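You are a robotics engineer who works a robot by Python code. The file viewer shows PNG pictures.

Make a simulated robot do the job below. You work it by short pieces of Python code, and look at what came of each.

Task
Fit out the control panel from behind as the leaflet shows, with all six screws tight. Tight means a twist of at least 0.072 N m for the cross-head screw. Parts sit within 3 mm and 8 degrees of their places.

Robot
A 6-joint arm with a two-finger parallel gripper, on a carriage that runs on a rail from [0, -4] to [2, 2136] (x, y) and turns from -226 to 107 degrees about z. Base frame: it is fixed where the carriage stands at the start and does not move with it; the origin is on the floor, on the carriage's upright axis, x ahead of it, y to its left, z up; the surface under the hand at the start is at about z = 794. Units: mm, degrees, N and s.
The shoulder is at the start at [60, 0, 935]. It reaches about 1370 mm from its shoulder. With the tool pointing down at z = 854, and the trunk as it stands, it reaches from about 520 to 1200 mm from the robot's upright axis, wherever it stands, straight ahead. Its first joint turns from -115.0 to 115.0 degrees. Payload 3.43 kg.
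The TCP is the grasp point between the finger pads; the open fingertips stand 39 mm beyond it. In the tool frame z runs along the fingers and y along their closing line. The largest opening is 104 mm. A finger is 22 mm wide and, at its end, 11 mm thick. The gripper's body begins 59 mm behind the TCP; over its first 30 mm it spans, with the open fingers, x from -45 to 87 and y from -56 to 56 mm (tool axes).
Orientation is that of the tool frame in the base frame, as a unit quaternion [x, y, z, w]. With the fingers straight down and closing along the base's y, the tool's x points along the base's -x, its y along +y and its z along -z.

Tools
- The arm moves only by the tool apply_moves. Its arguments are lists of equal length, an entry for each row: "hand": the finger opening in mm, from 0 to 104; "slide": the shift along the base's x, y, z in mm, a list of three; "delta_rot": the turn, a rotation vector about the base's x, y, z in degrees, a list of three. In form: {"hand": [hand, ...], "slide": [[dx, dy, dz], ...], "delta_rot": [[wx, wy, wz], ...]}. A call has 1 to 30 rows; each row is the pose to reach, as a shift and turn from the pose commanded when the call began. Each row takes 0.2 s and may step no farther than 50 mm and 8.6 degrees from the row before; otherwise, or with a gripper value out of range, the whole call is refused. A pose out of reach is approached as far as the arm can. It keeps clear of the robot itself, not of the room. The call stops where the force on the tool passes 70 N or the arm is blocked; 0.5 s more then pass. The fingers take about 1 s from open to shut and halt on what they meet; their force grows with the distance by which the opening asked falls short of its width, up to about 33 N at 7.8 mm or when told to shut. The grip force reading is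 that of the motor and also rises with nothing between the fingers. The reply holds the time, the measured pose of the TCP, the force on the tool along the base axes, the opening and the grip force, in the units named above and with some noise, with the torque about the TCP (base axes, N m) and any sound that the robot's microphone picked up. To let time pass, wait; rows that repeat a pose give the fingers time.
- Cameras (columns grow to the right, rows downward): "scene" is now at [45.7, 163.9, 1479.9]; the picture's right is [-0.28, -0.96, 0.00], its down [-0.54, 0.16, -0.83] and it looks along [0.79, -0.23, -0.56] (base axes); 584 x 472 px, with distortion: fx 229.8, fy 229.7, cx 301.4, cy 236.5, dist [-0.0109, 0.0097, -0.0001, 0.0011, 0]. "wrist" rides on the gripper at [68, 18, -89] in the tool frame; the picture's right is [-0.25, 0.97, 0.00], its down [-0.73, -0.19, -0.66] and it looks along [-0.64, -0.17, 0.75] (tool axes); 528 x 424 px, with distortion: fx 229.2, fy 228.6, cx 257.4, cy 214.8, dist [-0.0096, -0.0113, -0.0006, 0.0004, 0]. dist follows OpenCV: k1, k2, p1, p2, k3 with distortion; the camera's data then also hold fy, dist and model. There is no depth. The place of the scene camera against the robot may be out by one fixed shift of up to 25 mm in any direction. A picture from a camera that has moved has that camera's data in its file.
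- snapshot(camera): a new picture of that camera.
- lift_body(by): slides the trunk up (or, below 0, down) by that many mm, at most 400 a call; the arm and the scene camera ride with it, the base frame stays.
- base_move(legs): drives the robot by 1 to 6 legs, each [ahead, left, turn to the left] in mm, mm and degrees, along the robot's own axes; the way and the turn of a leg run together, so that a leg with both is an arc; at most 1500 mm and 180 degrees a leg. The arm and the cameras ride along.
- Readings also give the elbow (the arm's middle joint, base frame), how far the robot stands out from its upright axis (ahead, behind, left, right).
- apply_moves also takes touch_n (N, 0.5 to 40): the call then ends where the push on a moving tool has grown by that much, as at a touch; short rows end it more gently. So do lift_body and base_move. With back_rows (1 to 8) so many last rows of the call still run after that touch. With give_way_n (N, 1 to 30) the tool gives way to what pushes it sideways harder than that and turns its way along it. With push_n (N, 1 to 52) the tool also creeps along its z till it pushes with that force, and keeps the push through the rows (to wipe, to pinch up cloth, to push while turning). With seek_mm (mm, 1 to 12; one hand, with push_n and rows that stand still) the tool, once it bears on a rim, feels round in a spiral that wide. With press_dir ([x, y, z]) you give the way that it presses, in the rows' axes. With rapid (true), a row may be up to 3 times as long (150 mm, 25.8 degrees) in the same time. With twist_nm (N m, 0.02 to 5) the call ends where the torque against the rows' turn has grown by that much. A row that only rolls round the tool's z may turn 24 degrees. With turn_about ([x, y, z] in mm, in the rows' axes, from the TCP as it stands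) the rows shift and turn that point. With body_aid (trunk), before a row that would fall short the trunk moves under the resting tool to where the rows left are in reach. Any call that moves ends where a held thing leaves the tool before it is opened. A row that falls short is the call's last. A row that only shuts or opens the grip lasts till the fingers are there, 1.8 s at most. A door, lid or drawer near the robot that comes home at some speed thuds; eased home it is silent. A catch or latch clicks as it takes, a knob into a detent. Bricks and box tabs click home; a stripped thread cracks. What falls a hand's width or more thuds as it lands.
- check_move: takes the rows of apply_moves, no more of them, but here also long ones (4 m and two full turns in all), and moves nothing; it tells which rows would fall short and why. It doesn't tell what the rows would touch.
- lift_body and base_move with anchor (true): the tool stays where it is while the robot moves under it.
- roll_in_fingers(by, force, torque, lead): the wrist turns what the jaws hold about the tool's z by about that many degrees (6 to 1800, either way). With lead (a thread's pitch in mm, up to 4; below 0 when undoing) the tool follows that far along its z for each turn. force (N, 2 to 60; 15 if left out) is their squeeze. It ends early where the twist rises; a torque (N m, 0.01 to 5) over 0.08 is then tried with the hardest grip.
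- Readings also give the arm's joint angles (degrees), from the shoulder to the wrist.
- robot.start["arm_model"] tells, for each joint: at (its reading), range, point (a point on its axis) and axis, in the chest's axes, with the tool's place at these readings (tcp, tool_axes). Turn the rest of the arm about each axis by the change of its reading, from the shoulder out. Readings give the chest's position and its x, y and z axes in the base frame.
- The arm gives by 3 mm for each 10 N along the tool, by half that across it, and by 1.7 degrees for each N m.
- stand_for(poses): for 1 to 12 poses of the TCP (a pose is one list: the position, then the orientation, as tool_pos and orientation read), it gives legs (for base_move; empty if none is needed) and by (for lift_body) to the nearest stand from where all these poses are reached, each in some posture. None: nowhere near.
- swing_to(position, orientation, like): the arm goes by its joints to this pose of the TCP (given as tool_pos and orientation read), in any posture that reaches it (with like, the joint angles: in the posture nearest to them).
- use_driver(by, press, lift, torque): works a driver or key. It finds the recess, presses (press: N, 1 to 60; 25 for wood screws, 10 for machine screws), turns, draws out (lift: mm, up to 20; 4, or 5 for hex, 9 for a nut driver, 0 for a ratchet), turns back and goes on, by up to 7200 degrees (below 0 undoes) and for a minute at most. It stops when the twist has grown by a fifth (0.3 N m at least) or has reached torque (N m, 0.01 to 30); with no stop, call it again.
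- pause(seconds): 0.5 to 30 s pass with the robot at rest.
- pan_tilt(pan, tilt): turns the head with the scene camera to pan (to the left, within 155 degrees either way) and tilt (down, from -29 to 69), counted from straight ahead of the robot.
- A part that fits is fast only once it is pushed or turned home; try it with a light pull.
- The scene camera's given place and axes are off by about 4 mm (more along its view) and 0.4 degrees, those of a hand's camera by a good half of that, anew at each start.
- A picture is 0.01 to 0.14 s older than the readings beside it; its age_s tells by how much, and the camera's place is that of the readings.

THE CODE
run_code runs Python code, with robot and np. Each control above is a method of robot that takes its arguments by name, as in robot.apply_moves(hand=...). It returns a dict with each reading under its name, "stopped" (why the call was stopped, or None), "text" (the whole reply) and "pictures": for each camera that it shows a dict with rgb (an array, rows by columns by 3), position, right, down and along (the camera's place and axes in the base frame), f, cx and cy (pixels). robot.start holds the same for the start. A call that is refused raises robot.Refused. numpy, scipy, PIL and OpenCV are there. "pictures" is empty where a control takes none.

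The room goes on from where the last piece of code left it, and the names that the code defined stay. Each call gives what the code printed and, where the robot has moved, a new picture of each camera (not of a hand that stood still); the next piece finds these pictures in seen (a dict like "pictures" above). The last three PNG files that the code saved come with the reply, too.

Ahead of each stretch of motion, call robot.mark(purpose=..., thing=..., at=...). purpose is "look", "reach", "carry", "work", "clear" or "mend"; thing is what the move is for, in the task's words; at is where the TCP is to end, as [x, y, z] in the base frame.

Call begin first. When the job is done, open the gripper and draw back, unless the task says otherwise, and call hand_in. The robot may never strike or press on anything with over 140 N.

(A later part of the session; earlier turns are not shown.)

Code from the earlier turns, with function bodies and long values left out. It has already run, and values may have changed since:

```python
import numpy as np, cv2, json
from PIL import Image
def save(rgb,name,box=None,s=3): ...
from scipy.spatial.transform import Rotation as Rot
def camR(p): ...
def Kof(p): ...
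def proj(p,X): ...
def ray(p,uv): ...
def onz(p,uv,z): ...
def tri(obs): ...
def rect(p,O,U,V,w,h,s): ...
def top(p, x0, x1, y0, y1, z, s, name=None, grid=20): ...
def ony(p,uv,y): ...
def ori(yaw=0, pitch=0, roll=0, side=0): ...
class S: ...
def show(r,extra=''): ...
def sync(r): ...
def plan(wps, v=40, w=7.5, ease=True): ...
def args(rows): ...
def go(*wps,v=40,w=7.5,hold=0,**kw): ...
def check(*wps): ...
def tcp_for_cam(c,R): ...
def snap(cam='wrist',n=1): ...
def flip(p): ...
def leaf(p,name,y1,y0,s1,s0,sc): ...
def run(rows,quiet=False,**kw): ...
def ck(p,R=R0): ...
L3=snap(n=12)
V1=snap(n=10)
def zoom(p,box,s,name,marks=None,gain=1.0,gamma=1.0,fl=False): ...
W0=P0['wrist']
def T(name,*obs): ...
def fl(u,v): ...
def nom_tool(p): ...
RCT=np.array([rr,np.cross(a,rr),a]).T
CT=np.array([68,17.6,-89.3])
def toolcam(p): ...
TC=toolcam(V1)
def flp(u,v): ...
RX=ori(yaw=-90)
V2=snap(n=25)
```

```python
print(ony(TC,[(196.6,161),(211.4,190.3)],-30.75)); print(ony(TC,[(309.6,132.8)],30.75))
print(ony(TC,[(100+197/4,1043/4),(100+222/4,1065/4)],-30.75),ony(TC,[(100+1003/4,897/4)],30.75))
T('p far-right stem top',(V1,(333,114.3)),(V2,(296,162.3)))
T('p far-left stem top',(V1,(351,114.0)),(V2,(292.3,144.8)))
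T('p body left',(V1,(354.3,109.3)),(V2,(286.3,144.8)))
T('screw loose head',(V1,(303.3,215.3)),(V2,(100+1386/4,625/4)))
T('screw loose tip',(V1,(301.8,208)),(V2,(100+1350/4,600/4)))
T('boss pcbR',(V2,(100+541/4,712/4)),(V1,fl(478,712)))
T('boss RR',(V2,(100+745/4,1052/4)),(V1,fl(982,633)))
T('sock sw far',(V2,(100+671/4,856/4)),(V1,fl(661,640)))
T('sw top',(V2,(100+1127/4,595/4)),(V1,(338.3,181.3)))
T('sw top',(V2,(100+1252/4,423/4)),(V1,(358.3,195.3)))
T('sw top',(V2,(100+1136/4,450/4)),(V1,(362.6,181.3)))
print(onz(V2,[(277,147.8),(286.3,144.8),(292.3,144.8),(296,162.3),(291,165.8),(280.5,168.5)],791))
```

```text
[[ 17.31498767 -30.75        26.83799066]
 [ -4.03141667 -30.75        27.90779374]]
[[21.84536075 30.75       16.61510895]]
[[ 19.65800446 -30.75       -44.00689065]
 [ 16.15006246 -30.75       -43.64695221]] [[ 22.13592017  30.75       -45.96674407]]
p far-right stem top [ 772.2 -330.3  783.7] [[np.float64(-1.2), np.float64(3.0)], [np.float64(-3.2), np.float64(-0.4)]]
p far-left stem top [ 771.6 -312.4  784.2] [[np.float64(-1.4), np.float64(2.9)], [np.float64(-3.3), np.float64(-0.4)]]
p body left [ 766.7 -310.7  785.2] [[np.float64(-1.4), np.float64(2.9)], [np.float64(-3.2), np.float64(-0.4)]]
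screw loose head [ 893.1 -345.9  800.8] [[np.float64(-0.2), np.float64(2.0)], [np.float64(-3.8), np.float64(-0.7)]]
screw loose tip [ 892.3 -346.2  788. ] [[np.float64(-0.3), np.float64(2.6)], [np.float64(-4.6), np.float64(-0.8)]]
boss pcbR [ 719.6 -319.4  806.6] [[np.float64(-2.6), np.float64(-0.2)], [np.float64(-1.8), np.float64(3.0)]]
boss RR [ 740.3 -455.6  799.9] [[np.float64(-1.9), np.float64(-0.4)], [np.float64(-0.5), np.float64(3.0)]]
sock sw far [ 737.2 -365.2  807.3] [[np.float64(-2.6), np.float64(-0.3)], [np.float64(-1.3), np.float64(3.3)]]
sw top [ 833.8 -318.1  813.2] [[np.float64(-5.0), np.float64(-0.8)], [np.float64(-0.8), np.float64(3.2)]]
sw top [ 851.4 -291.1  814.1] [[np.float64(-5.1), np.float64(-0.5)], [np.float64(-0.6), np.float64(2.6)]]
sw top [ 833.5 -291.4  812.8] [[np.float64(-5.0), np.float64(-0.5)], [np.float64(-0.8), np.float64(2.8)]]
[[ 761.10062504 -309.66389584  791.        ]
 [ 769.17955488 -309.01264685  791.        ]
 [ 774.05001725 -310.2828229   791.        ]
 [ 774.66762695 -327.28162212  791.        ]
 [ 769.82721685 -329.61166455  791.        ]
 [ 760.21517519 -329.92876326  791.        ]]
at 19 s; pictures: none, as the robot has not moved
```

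```python
from scipy.optimize import least_squares
from scipy import ndimage as ndi
MNT=np.zeros(6)  # camera correction in tool axes: shift mm, turn deg
def fix(p,m=None):
    m=MNT if m is None else m
    raw=p.get('raw',p)
    t,Rt=nom_tool(raw); q=dict(p); q['raw']=raw
    q['position']=raw['position']+Rt.apply(m[:3])
    dR=Rt*Rot.from_rotvec(m[3:],degrees=True)*Rt.inv()
    U,_,Vt=np.linalg.svd(camR(raw)); A=U@Vt
    q['right'],q['down'],q['along']=dR.apply(A)
    return q
def blob(p,X,hx,hy,mode='dark',s=8,chan=None,ret=False,frac=0.5):
    # centre of the dark (or bright) blob next to X, found in a view rectified onto the level of X
    X=np.array(X,float)
    im=rect(p,[X[0]+hx,X[1]+hy,X[2]],[0,-1,0],[-1,0,0],2*hy,2*hx,s).astype(float)
    g=im.mean(2) if chan is None else chan(im)
    if mode!='dark': g=-g
    g=ndi.gaussian_filter(g,s*0.15)
    H,W=g.shape; yy,xx=np.mgrid[:H,:W]
    wgt=g+ (np.percentile(g,90)-g.min())*0.5*(((yy-H/2)/(H/2))**2+((xx-W/2)/(W/2))**2)
    i0=np.unravel_index(np.argmin(ndi.gaussian_filter(wgt,s*0.5)),g.shape)
    lo=g[i0]; hi=np.percentile(g,75)
    lab,n=ndi.label(g<lo+(hi-lo)*frac); m=ndi.binary_fill_holes(lab==lab[i0])
    cy,cx=ndi.center_of_mass(m)
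    C=np.array([X[0]+hx-(cy+.5)/s,X[1]+hy-(cx+.5)/s,X[2]])
    sy=np.sqrt(12*np.var(xx[m]))/s; sx=np.sqrt(12*np.var(yy[m]))/s
    edge=m[0].any() or m[-1].any() or m[:,0].any() or m[:,-1].any()
    if ret: return C,(sx,sy),edge,im,m
    return C,(sx,sy),edge
FE={ # name: (guess, half window x, y)
 **{f'h{i+1}':([716.8,-136.8-26.25*i,798],10,11.5) for i in range(6)},
 'h7':([716.5,-296.3,798],9,13),'hr':([716.3,-366.3,798],12,13),
 'bRR':([736.7,-453.3,807],4.5,4.5),'bRN':([657,-413,807],4.5,4.5),'bLF':([738,-81.5,807],4.5,4.5),'bLN':([657.5,-41,807],4.5,4.5),
 'bPR':([716.9,-321.5,813.7],4.5,4.5),'bPL':([717.5,-112.3,813.7],4.5,4.5),
 'sF':([733.7,-365.8,814],3.5,3.5),'sN':([699.5,-365.9,814],3.5,3.5),
 't1':([891,-276,794],6,6),'t2':([891,-308,794],6,6),'t3':([891,-363,794],4,4),
}
OBS={}  # (view,feature) -> pixel
VIEWS={'W0':W0,'V1':V1,'V2':V2}
def measure(vn,names,pts=None,show_=None):
    p=fix(VIEWS[vn]); tiles=[]
    for n in names:
        X,hx,hy=FE[n]; X=np.array((pts or {}).get(n,X),float)
        for it in range(2):
            C,sz,edge,im,m=blob(p,X,hx,hy,ret=True); X=C
        if not edge: OBS[(vn,n)]=proj(p,C)[0]
        print(vn,n,np.round(C,2),np.round(sz,1),'EDGE' if edge else '')
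        t=np.clip(im*1.4,0,255).astype(np.uint8).copy(); cs,_=cv2.findContours(m.astype(np.uint8),cv2.RETR_EXTERNAL,cv2.CHAIN_APPROX_NONE); cv2.drawContours(t,cs,-1,(255,0,0),1)
        t=cv2.resize(t,(150,150)); cv2.putText(t,vn+' '+n,(2,12),0,0.45,(255,255,0),1); tiles.append(t)
    return tiles
def sheet(tiles,name,n=10):
    while len(tiles)%n: tiles.append(np.zeros_like(tiles[0]))
    Image.fromarray(np.vstack([np.hstack(tiles[i:i+n]) for i in range(0,len(tiles),n)])).save(name)
tl=measure('W0',['h1','h2','h3','h4','h5','h6','h7','hr','bRR','bRN','bLF','bLN','bPR','bPL','sF','sN','t1','t2'])
tl+=measure('V1',['h3','h4','h5','h6','h7','hr','bRR','bPR','sF','sN','t1','t2','t3'])
g={k:onz(V2,[uv],FE[k][0][2])[0] for k,uv in {'h5':(198,62),'h6':(213,104),'h7':(226,140),'hr':(250.5,207),'bRR':(286.2,263),'bRN':(210,253),'bPR':(235.2,178),'sF':(267.7,214),'sN':(232.5,220.6),'t1':(476.5,48),'t2':(463.5,99)}.items()}
tl+=measure('V2',list(g),g)
sheet(tl,'a.png')
```

```text
W0 h1 [ 717.51 -136.64  798.  ] [10.2 13.5] 
W0 h2 [ 717.49 -162.97  798.  ] [10.2 13.2] 
W0 h3 [ 717.42 -189.28  798.  ] [10.7 13.7] 
W0 h4 [ 717.31 -215.47  798.  ] [10.4 13.2] 
W0 h5 [ 717.38 -241.81  798.  ] [10.5 13.7] 
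W0 h6 [ 717.29 -268.06  798.  ] [10.1 13.3] 
W0 h7 [ 717.18 -296.18  798.  ] [ 8.3 17.4] 
W0 hr [ 716.99 -366.91  798.  ] [16.8 16.1] 
W0 bRR [ 737.15 -453.84  807.  ] [3.  3.7] 
W0 bRN [ 656.48 -413.18  807.  ] [3.5 3.5] 
W0 bLF [737.8  -81.35 807.  ] [3.3 3.5] 
W0 bLN [657.16 -41.02 807.  ] [3.7 3.9] 
W0 bPR [ 717.24 -322.04  813.7 ] [3.7 3.7] 
W0 bPL [ 717.69 -112.46  813.7 ] [3.4 3.5] 
W0 sF [ 734.28 -366.26  814.  ] [3.1 3. ] 
W0 sN [ 699.94 -366.36  814.  ] [3.2 3.3] 
W0 t1 [ 894.57 -278.29  794.  ] [4.3 4.5] 
W0 t2 [ 894.64 -310.74  794.  ] [4.3 4.4] 
V1 h3 [ 716.48 -188.55  798.  ] [10.7 13.7] 
V1 h4 [ 716.43 -214.79  798.  ] [10.7 13.7] 
V1 h5 [ 716.43 -240.93  798.  ] [10.9 13.9] 
V1 h6 [ 716.44 -267.13  798.  ] [10.7 13.9] 
V1 h7 [ 716.51 -295.35  798.  ] [ 8.7 17.8] 
V1 hr [ 716.24 -365.78  798.  ] [16.5 16.5] 
V1 bRR [ 736.42 -453.13  807.  ] [3.8 3.6] 
V1 bPR [ 716.45 -321.72  813.7 ] [3.8 4. ] 
V1 sF [ 733.51 -366.05  814.  ] [3.7 4. ] 
V1 sN [ 699.56 -365.98  814.  ] [3.7 3.9] 
V1 t1 [ 893.52 -275.76  794.  ] [4.1 4.5] 
V1 t2 [ 893.44 -308.35  794.  ] [4.6 4.6] 
V1 t3 [ 893.31 -363.29  794.  ] [4.3 4.2] 
V2 h5 [ 723.6  -235.69  798.  ] [10.8 13.8] 
V2 h6 [ 723.47 -261.89  798.  ] [10.7 13.6] 
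V2 h7 [ 723.49 -290.13  798.  ] [ 8.7 17.4] 
V2 hr [ 723.14 -361.33  798.  ] [16.4 16.3] 
V2 bRR [ 743.08 -448.44  807.  ] [3.2 3.8] 
V2 bRN [ 662.78 -407.87  807.  ] [3.6 3.2] 
V2 bPR [ 723.43 -316.48  813.7 ] [3.7 3.9] 
V2 sF [ 740.57 -360.86  814.  ] [3.8 3.8] 
V2 sN [ 706.34 -360.84  814.  ] [3.6 3.4] 
V2 t1 [ 901.87 -271.79  794.  ] [4.9 4.8] 
V2 t2 [ 901.72 -304.49  794.  ] [4.9 4.8]
at 19 s; pictures: a.png
```

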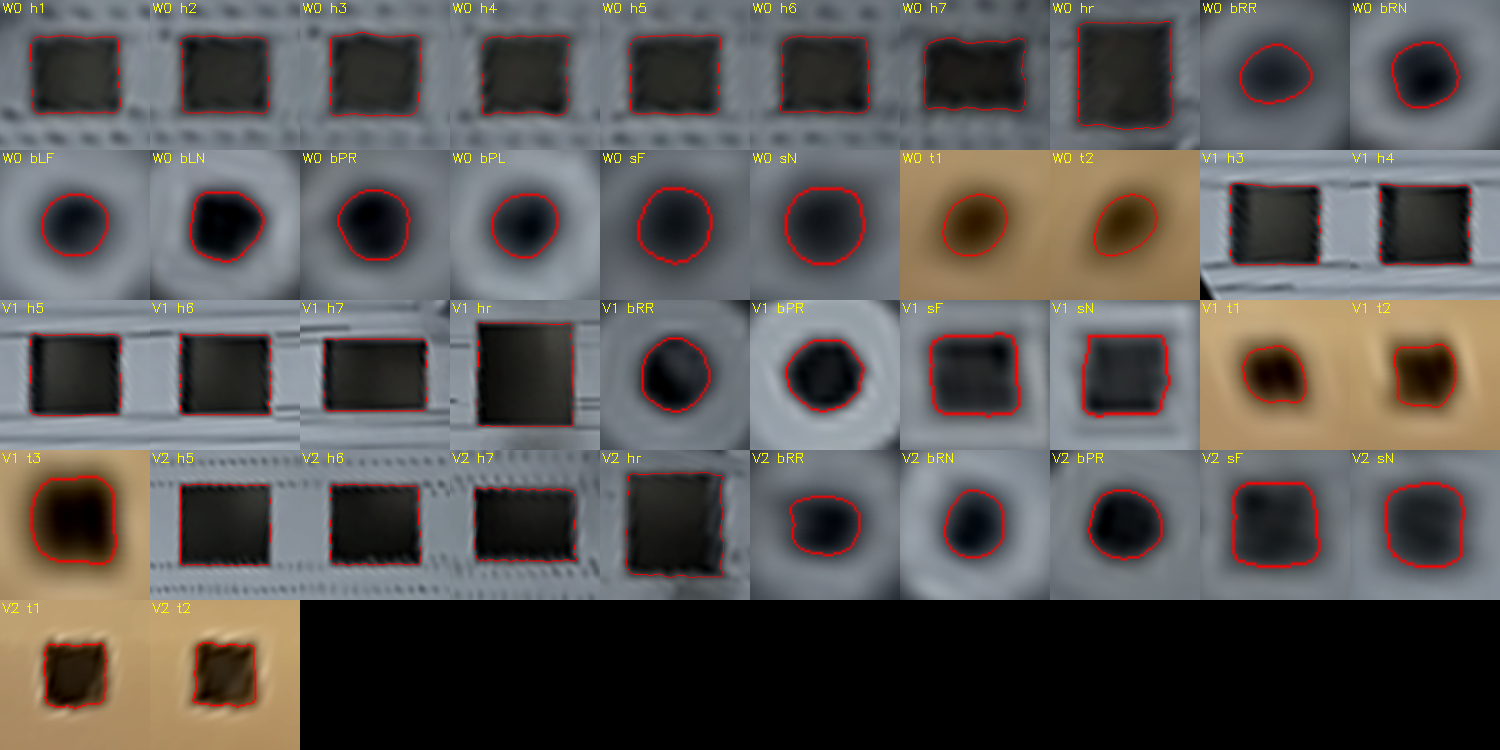

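```python
PT={}
def bundle(sig_view=0.15,verbose=True,use=None):
    global MNT
    obs=[(v,n,uv) for (v,n),uv in OBS.items() if use is None or v in use]
    cnt={}
    for v,n,uv in obs: cnt[n]=cnt.get(n,0)+1
    names=[n for n in cnt if cnt[n]>=2]; obs=[o for o in obs if o[1] in names]
    vs=sorted(set(o[0] for o in obs))
    x0=np.r_[MNT,np.zeros(3*len(vs)),np.concatenate([PT.get(n,FE[n][0]) for n in names])]
    def res(x):
        m=x[:6]; dv=x[6:6+3*len(vs)].reshape(-1,3); X=x[6+3*len(vs):].reshape(-1,3)
        out=[]
        for i,v in enumerate(vs):
            p=fix(VIEWS[v],m); p['position']=p['position']+dv[i]
            o=[(n,uv) for vv,n,uv in obs if vv==v]
            out.append(((proj(p,X[[names.index(n) for n,_ in o]])-np.array([uv for _,uv in o]))/0.15).ravel())
        return np.r_[np.concatenate(out),m[:2]/4,(m[2]-MZ)/SZ,m[3:]/0.4,dv.ravel()/sig_view]
    s=least_squares(res,x0,loss='soft_l1',f_scale=2,x_scale='jac')
    MNT=s.x[:6].copy(); X=s.x[6+3*len(vs):].reshape(-1,3)
    for n,x in zip(names,X): PT[n]=x
    cov=np.linalg.inv(s.jac.T@s.jac)
    e=res(s.x)[:2*len(obs)]*0.15
    print('mount',np.round(MNT,3),'+-',np.round(np.sqrt(np.diag(cov))[:6],3),'rms px',np.sqrt(np.mean(e**2)).round(3),'max',np.abs(e).max().round(2))
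    print('view shifts',{v:list(np.round(d,2).tolist()) for v,d in zip(vs,s.x[6:6+3*len(vs)].reshape(-1,3))})
    if verbose:
        for n in names: print(n,np.round(PT[n],2),cnt[n])
MZ=0; SZ=3
bundle()
```

```text
mount [-5.802e+00 -8.620e-01 -3.000e-03 -1.600e-02 -1.840e-01  1.470e-01] +- [0.305 0.275 3.    0.049 0.07  0.052] rms px 0.088 max 0.25
view shifts {'V1': [0.01, -0.01, 0.13], 'V2': [-0.0, -0.01, -0.05], 'W0': [-0.01, 0.02, -0.07]}
h3 [ 723.4  -189.56  800.36] 2
h4 [ 723.27 -215.58  800.33] 2
h5 [ 723.26 -241.73  800.54] 3
h6 [ 723.12 -267.63  800.5 ] 3
h7 [ 723.06 -295.57  800.43] 3
hr [ 722.58 -365.48  801.04] 3
bRR [ 742.19 -451.75  809.94] 3
bRN [ 662.42 -412.18  808.96] 2
bPR [ 722.93 -321.62  815.78] 3
sF [ 739.74 -365.63  816.12] 3
sN [ 705.97 -365.52  816.17] 3
t1 [ 897.66 -277.33  798.47] 3
t2 [ 897.64 -309.38  798.31] 3
at 19 s; pictures: none, as the robot has not moved
```

```python
def tcam():
    q=dict(V1); q.pop('raw',None); q['position']=CT+MNT[:3]; q['right'],q['down'],q['along']=Rot.from_rotvec(MNT[3:],degrees=True).apply(RCT.T); return q
TC=tcam()
print(ony(TC,[(167.3,162.5),(183.2,191)],-52.05)); print(ony(TC,[(346.8,118),(346.8,153.5)],52.05))
print(ony(TC,[(196.6,161),(211.4,190.3)],-30.75)); print(ony(TC,[(309.6,132.8)],30.75))
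# leaflet grid crossings seen both pitched and upright give the offset along the tool
zoom(V1,(225,225,345,295),12,'a.png')
zoom(L3,(40,0,260,140),7,'b.png')
```

```text
[[ 11.71382254 -52.05        33.87519671]
 [ -9.27896857 -52.05        33.19096263]]
[[ 10.44801359  52.05        35.17658893]
 [-10.89263668  52.05        35.86296756]]
[[ 12.27455849 -30.75        24.38698659]
 [ -8.572204   -30.75        25.23924147]]
[[12.28041263 30.75       24.16515515]]
at 19 s; pictures: a.png, b.png
```

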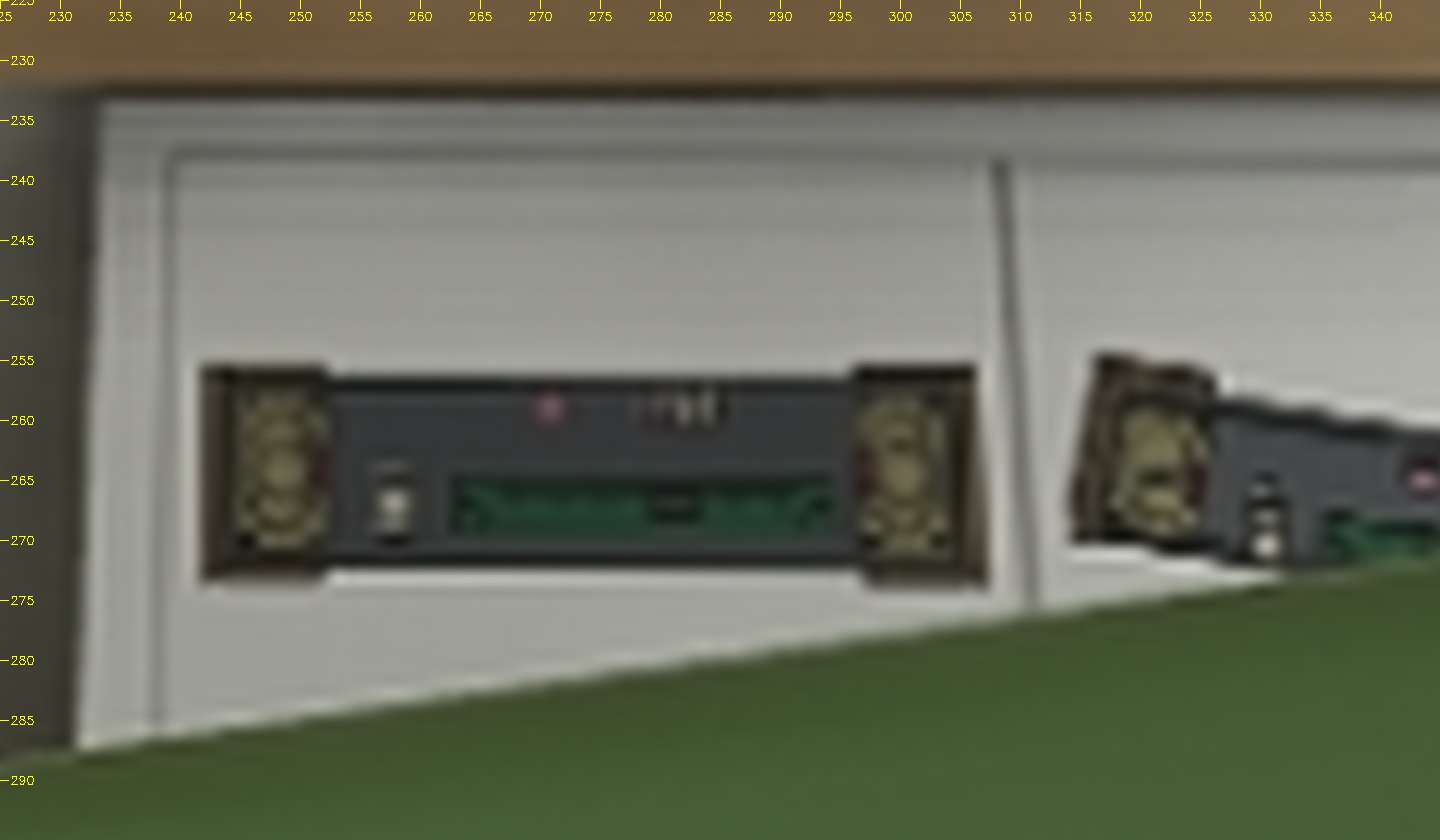

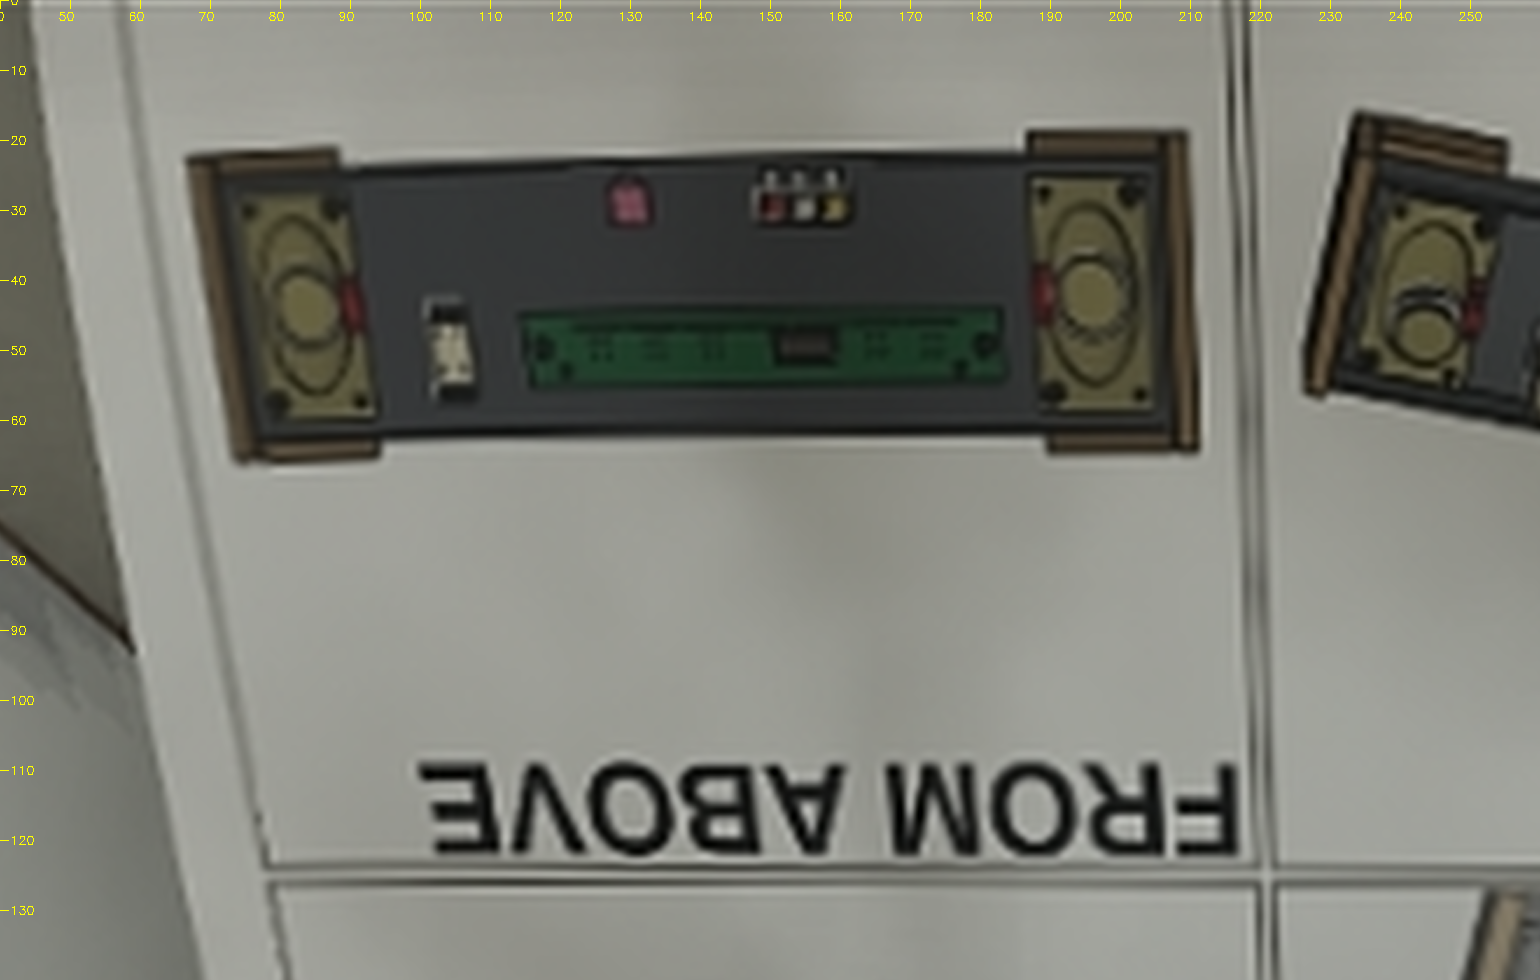

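```python
VIEWS['L3']=L3
for i,(a_,b_) in enumerate(zip([(241.7,255.4),(306.2,255.6),(307.4,274.0),(241.8,273.6),(270.9,258.9),(257.8,267)],[(66.5,22.3),(209.5,18.6),(211.3,64.7),(73.5,66.2),(129.8,29),(104.6,50.3)])):
    n=f'lf{i}'; OBS[('V1',n)]=np.array(a_); OBS[('L3',n)]=np.array(b_); FE[n]=(tri([(V1,a_),(L3,b_)])[0],1,1)
SZ=10; bundle()
TC=tcam()
print(ony(TC,[(167.3,162.5),(183.2,191)],-52.05)); print(ony(TC,[(346.8,118),(346.8,153.5)],52.05))
print(ony(TC,[(196.6,161),(211.4,190.3)],-30.75)); print(ony(TC,[(309.6,132.8)],30.75))
```

```text
mount [-5.777 -0.871  3.173 -0.017 -0.187  0.145] +- [0.301 0.273 0.846 0.049 0.069 0.052] rms px 0.085 max 0.25
view shifts {'L3': [0.0, -0.01, -0.01], 'V1': [0.01, -0.0, 0.14], 'V2': [-0.01, -0.01, -0.05], 'W0': [-0.01, 0.02, -0.07]}
h3 [ 723.38 -189.55  797.2 ] 2
h4 [ 723.25 -215.58  797.17] 2
h5 [ 723.25 -241.72  797.38] 3
h6 [ 723.11 -267.62  797.33] 3
h7 [ 723.05 -295.56  797.27] 3
hr [ 722.57 -365.47  797.88] 3
bRR [ 742.19 -451.74  806.78] 3
bRN [ 662.42 -412.17  805.8 ] 2
bPR [ 722.92 -321.61  812.61] 3
sF [ 739.73 -365.62  812.95] 3
sN [ 705.97 -365.51  813.01] 3
t1 [ 897.65 -277.32  795.31] 3
t2 [ 897.63 -309.36  795.14] 3
lf0 [ 959.84 -427.25  812.32] 2
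lf1 [ 960.37 -335.23  812.97] 2
lf2 [ 972.66 -335.43  835.39] 2
lf3 [ 971.75 -426.69  835.18] 2
lf4 [ 962.29 -385.9   817.42] 2
lf5 [ 968.28 -404.52  826.94] 2
[[ 11.73300826 -52.05        37.04061337]
 [ -9.25926672 -52.05        36.35706483]]
[[ 10.46144283  52.05        38.3654538 ]
 [-10.88005856  52.05        39.04738811]]
[[ 12.29689166 -30.75        27.548769  ]
 [ -8.54916394 -30.75        28.40221891]]
[[12.28261142 30.75       27.37810667]]
at 19 s; pictures: none, as the robot has not moved
```

```python
MZ=4.0; SZ=0.3; bundle(verbose=False); TC=tcam()
def edgepts(p,A,B,r=2.0,n=None,trim=0.15,sign=0,gam=1.0):
    a,b=proj(p,[A,B]); L=np.linalg.norm(b-a); n=n or max(3,int(L*(1-2*trim)))
    s=np.linspace(trim,1-trim,n); P=proj(p,np.array(A)+s[:,None]*(np.array(B)-np.array(A)))
    t=(b-a)/L; nr=np.array([-t[1],t[0]]); o=np.arange(-r-1,r+1.01,0.1)
    Q=P[:,None,:]+o[None,:,None]*nr
    img=(p['rgb'].astype(np.float32)/255)**gam*255
    v=np.stack([ndi.map_coordinates(img[...,c],[Q[...,1],Q[...,0]],order=3,mode='nearest') for c in range(3)],-1)
    v=ndi.uniform_filter1d(v,3,axis=0,mode='nearest')
    d=ndi.gaussian_filter1d(v,4,axis=1,order=1)
    g=np.linalg.norm(d,axis=2) if sign==0 else np.maximum(0,sign*d.mean(2))
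    g[:,:10]=0; g[:,-10:]=0
    k=g.argmax(1); ok=(k>10)&(k<len(o)-11)&(g.max(1)>0.25)
    return (P+o[k][:,None]*nr)[ok]
def linedist(p,A,B,uv):
    # signed pixel distance of image points from the line AB
    d=ray(p,uv); nrm=np.cross(np.array(A)-p['position'],np.array(B)-p['position']); nrm/=np.linalg.norm(nrm)
    return (d@nrm)/(d@p['along'])*p['f']
def fit(model,x0,views,free,r=(2.5,1.5,1.0),prior=None,verbose=True,trim=0.15):
    # model(x)-> list of (A,B); views: list of (picture, edge indices or None)
    x=np.array(x0,float); free=list(free)
    for rr in r:
        E=model(x); D=[]
        for p,idx in views:
            for i in (range(len(E)) if idx is None else idx):
                uv=edgepts(p,*E[i],r=rr,trim=trim)
                if len(uv): D.append((p,i,uv))
        def res(y):
            z=x.copy(); z[free]=y; E=model(z)
            o=[linedist(p,*E[i],uv) for p,i,uv in D]
            if prior: o.append(np.array([(z[k]-x0[k])/s*0.3 for k,s in prior.items()]))
            return np.concatenate(o)
        s=least_squares(res,x[free],loss='soft_l1',f_scale=0.3); x[free]=s.x
    if verbose: print('fit',np.round(x,2).tolist(),'rms',np.sqrt(np.mean(s.fun**2)).round(2),'n',len(s.fun))
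    return x
def rectm(x):
    cx,cy,cz,yaw,sx,sy=x; R=Rot.from_euler('z',yaw,degrees=True)
    C=[np.array([cx,cy,cz])+R.apply([a*sx/2,b*sy/2,0]) for a,b in ((1,1),(1,-1),(-1,-1),(-1,1))]
    return [(C[i],C[(i+1)%4]) for i in range(4)]  # far, right, near, left
def overlay(p,E,s=12,pad=12,name=None,gamma=0.8,gain=1.0,size=None,pts=None):
    U=np.vstack([proj(p,[A,B]) for A,B in E]); lo=np.floor(U.min(0)-pad); hi=np.ceil(U.max(0)+pad)
    if size:
        c=(lo+hi)/2; h=max(hi-lo)/2; lo=c-h; hi=c+h; s=size/(2*h)+1e-6
    im=zoom(p,(lo[0],lo[1],hi[0],hi[1]),s,None,gamma=gamma,gain=gain,marks=pts)
    for A,B in E:
        u=((proj(p,np.linspace(A,B,8))-lo)*s-.5)
        cv2.polylines(im,[np.round(u*16).astype(np.int32)],False,(255,0,255),1,cv2.LINE_AA,4)
    if size: im=cv2.resize(im,(size,size))
    if name: Image.fromarray(im).save(name)
    return im
w0,v1,v2=fix(W0),fix(V1),fix(V2)
top(v1,760,830,-260,-100,802,9,'a.png',grid=10)
top(w0,760,830,-260,-100,802,9,'b.png',grid=10)
top(v2,760,830,-320,-160,802,9,'c.png',grid=10)
```

```text
mount [-5.599 -0.774  3.91  -0.015 -0.234  0.173] +- [0.233 0.255 0.287 0.05  0.047 0.043] rms px 0.086 max 0.3
view shifts {'L3': [-0.02, 0.01, -0.04], 'V1': [0.02, -0.03, 0.15], 'V2': [-0.02, -0.01, -0.04], 'W0': [0.02, 0.03, -0.06]}
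at 19 s; pictures: a.png, b.png, c.png
```

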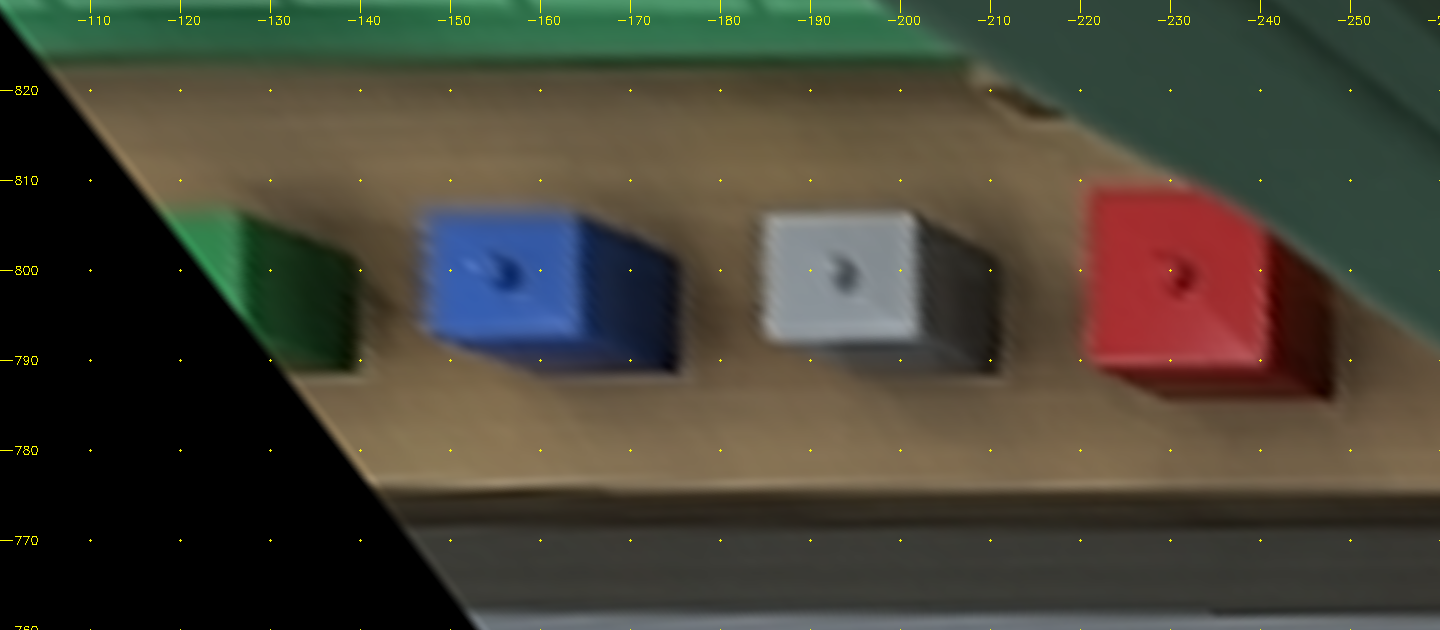

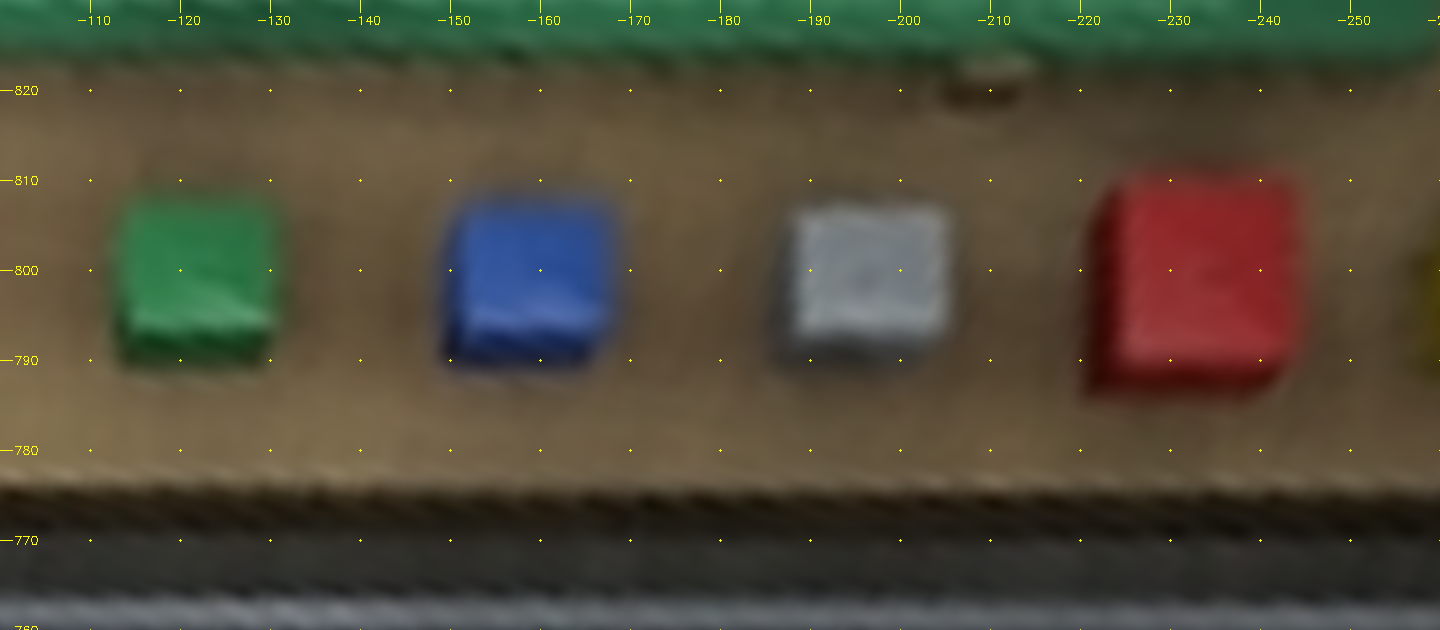

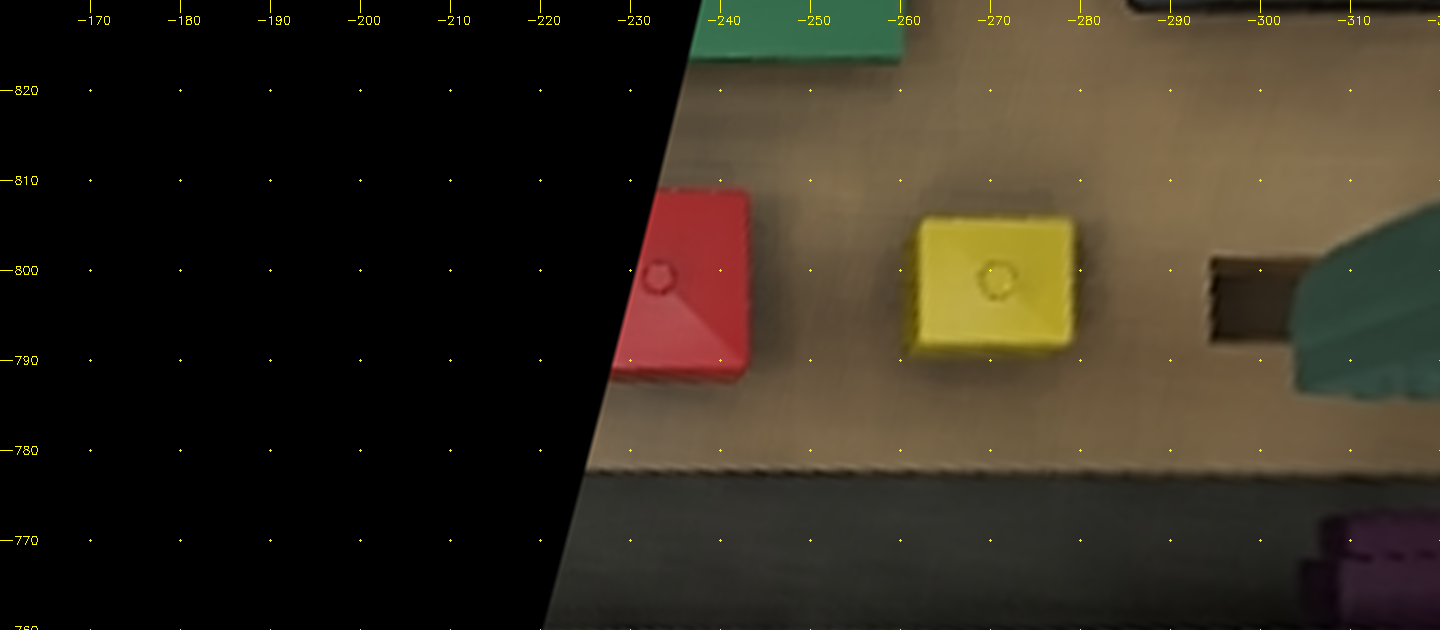

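```python
CAP={}
CAP['grey']=fit(rectm,[798.8,-195.5,804.7,0,14,17],[(v1,None),(w0,None)],range(6))
CAP['blue2']=fit(rectm,[798.8,-158.3,804.7,0,14,17],[(v1,None),(w0,None)],range(6))
CAP['red']=fit(rectm,[798.8,-233,804.7,0,20,20],[(v1,[2,3]),(w0,None),(v2,[0,1,2])],range(6))
zc=CAP['grey'][2]
CAP['yellow']=fit(rectm,[798.5,-270,zc,0,14,17],[(v2,None)],[0,1,3,4,5])
CAP['green']=fit(rectm,[799,-121,zc,0,14,17],[(w0,None)],[0,1,4,5])
CAP['blue1']=fit(rectm,[799,-46,zc,0,14,17],[(w0,None)],[0,1,4,5])
CAP['greyL']=fit(rectm,[921,41,796,0,14,17],[(w0,None)],[0,1,3,4,5])
for n in ('h1','h2','bPL','bLF','bLN'):
    z={'h1':796.3,'h2':796.3,'bPL':811.8,'bLF':805.4,'bLN':805.4}[n]
    print(n,np.round(onz(w0,[OBS[('W0',n)]],z)[0],2))
for n in PT: print(n,np.round(PT[n],2))
sheet([overlay(w0,rectm(CAP[k]),size=300,pad=6) for k in CAP]+[overlay(v1,rectm(CAP['grey']),size=300,pad=6),overlay(v2,rectm(CAP['yellow']),size=300,pad=6)],'a.png',5)
```

```text
fit [798.09, -196.05, 804.7, 0.72, 13.9, 16.7] rms 0.17 n 64
fit [798.28, -159.06, 804.83, 0.33, 13.75, 16.84] rms 0.21 n 64
fit [798.49, -233.01, 804.6, 0.24, 19.5, 19.69] rms 0.24 n 144
fit [798.19, -270.0, 804.7, -0.31, 13.58, 16.68] rms 0.06 n 70
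fit [799.07, -121.7, 804.7, 0.0, 13.86, 16.37] rms 0.16 n 24
fit [799.51, -47.44, 804.7, 0.0, 13.77, 16.73] rms 0.08 n 26
fit [920.31, 43.5, 796.0, 1.38, 0.0, 17.82] rms 0.05 n 20
h1 [ 723.88 -137.28  796.3 ]
h2 [ 723.78 -163.46  796.3 ]
bPL [ 724.1  -113.25  811.8 ]
bLF [744.17 -82.35 805.4 ]
bLN [664.09 -42.05 805.4 ]
h3 [ 723.48 -189.51  796.53]
h4 [ 723.34 -215.53  796.5 ]
h5 [ 723.32 -241.66  796.69]
h6 [ 723.17 -267.57  796.65]
h7 [ 723.1  -295.52  796.59]
hr [ 722.58 -365.43  797.24]
bRR [ 742.13 -451.67  806.22]
bRN [ 662.4  -412.07  805.19]
bPR [ 722.94 -321.57  811.93]
sF [ 739.73 -365.59  812.3 ]
sN [ 705.96 -365.46  812.36]
t1 [ 897.65 -277.34  794.71]
t2 [ 897.64 -309.38  794.54]
lf0 [ 960.39 -427.37  811.35]
lf1 [ 960.92 -335.18  812.07]
lf2 [ 973.19 -335.38  834.56]
lf3 [ 972.3  -426.81  834.27]
lf4 [ 962.84 -385.94  816.5 ]
lf5 [ 968.83 -404.59  826.03]
at 19 s; pictures: a.png
```

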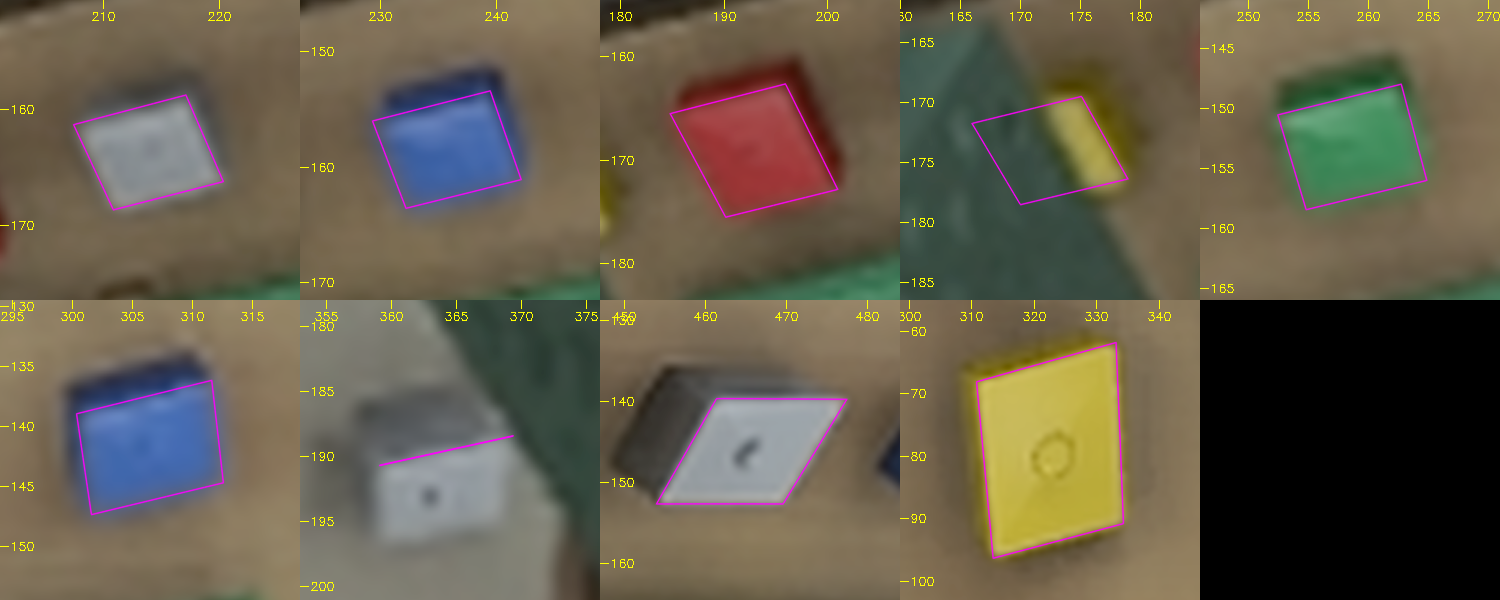

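```python
def tool(p):
    t,R=nom_tool(p.get('raw',p)); return t,R
def look(name=None,n=8):
    p=snap(n=n); p.pop('all'); 
    if name: VIEWS[name]=p
    q=fix(p); t,R=tool(q); S.t,S.Rm=t,R
    print('tool',np.round(t,2),'off cmd',np.round(t-S.p,2),'rot off',np.round((R*S.R.inv()).as_rotvec(degrees=True),2))
    return q
robot.mark(purpose='reach',thing='grey key cap',at=[798.2,-200.5,820])
r=go(([790,-215,862],RX,32),([798.2,-200.5,845],RX,24),v=45)
v3=look('V3')
zoom(v3,(170,90,350,270),6,'a.png',gamma=0.7)
```

```text
t 19.7 pos [799.7, -200.9, 844.6] cmd [ 798.2 -200.5  845. ] rot err [-0.24  0.24 -0.  ] F [-0.3, -0.3, 0.1] M [0.01, -0.02, 0.02] w 23.6 gf 0.1 stop None
    joints allow a turn about the tool's z of: [110.0, -230.0]
tool [ 798.15 -200.51  847.03] off cmd [-0.05 -0.01  2.03] rot off [-0.07  0.17  0.01]
at 20 s; pictures: scene, wrist, a.png
```

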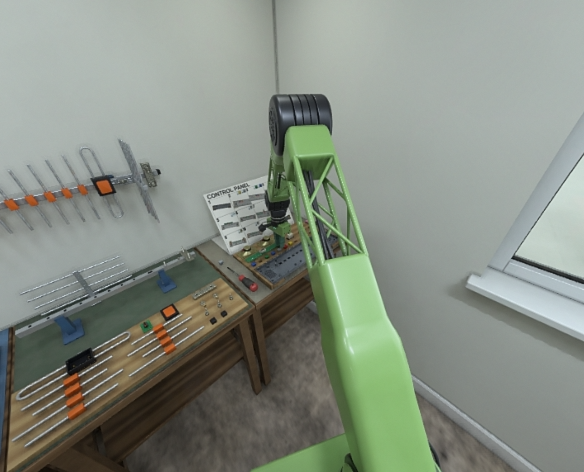

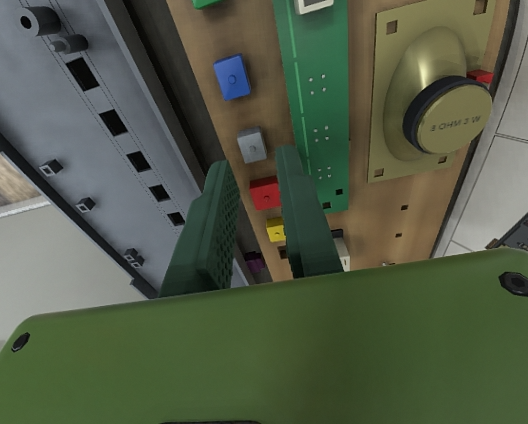

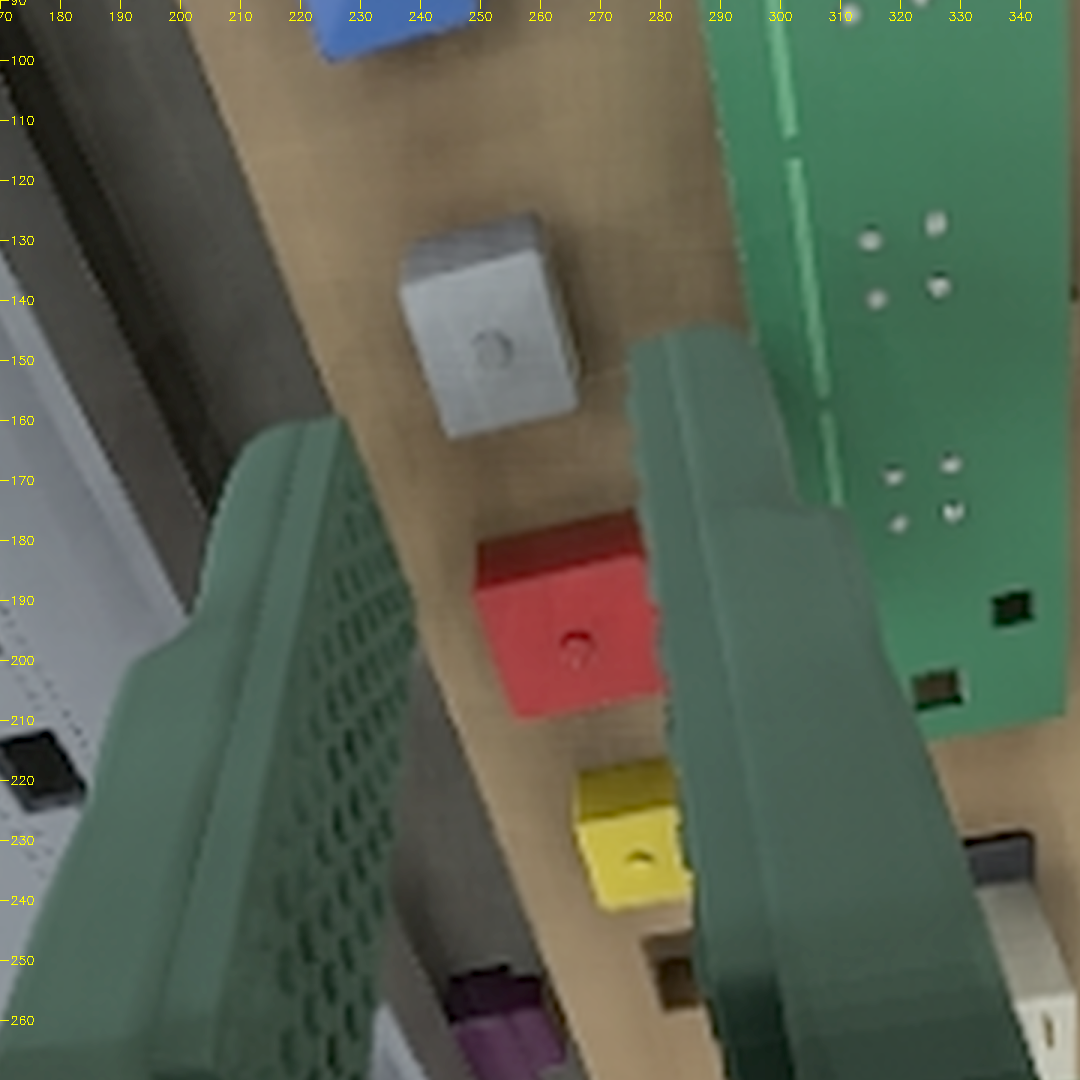

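```python
PT['h1']=np.array([723.88,-137.28,796.5]);PT['h2']=np.array([723.78,-163.46,796.5]);PT['bPL']=np.array([724.1,-113.25,811.8])
tl=measure('V3',['h1','h2','h3','h4','h5','bPL','t1','t2'],PT)
sheet(tl,'a.png')
bundle(sig_view=1.0,verbose=False)
bundle(sig_view=0.15,verbose=False)
TC=tcam()
print(ony(TC,[(226.5,159.3),(239.3,190)],-11.8))
zoom(v3,(205,150,255,200),16,'b.png',gamma=0.7)
zoom(v3,(262,135,312,185),16,'c.png',gamma=0.7)
```

```text
V3 h1 [ 721.27 -136.22  796.5 ] [10.9 13.8] 
V3 h2 [ 721.03 -162.3   796.5 ] [10.8 13.7] 
V3 h3 [ 720.82 -188.53  796.53] [10.7 13.6] 
V3 h4 [ 720.59 -214.82  796.5 ] [10.7 13.5] 
V3 h5 [ 720.46 -240.95  796.69] [10.5 13.2] 
V3 bPL [ 721.62 -112.05  811.8 ] [4.  4.1] 
V3 t1 [ 896.62 -276.69  794.71] [4.6 4.7] 
V3 t2 [ 896.64 -309.28  794.54] [4.8 4.4] 
mount [-5.747 -0.072  3.995  0.104 -0.067 -0.023] +- [0.765 0.708 0.298 0.066 0.068 0.194] rms px 0.074 max 0.32
view shifts {'L3': [-0.12, 0.24, 0.11], 'V1': [0.42, -0.22, 1.18], 'V2': [-0.85, 0.44, 0.32], 'V3': [0.78, -0.61, -0.92], 'W0': [-0.23, 0.14, -0.64]}
mount [-5.633 -0.454  3.811 -0.049 -0.116  0.086] +- [0.305 0.351 0.302 0.041 0.052 0.05 ] rms px 0.094 max 0.48
view shifts {'L3': [-0.05, 0.04, -0.07], 'V1': [0.14, 0.0, 0.7], 'V2': [-0.93, 0.45, 0.09], 'V3': [0.75, -0.6, -0.64], 'W0': [-0.07, -0.02, -0.03]}
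[[ 13.12312546 -11.8         20.08349547]
 [ -7.74875114 -11.8         21.97040306]]
at 20 s; pictures: a.png, b.png, c.png
```

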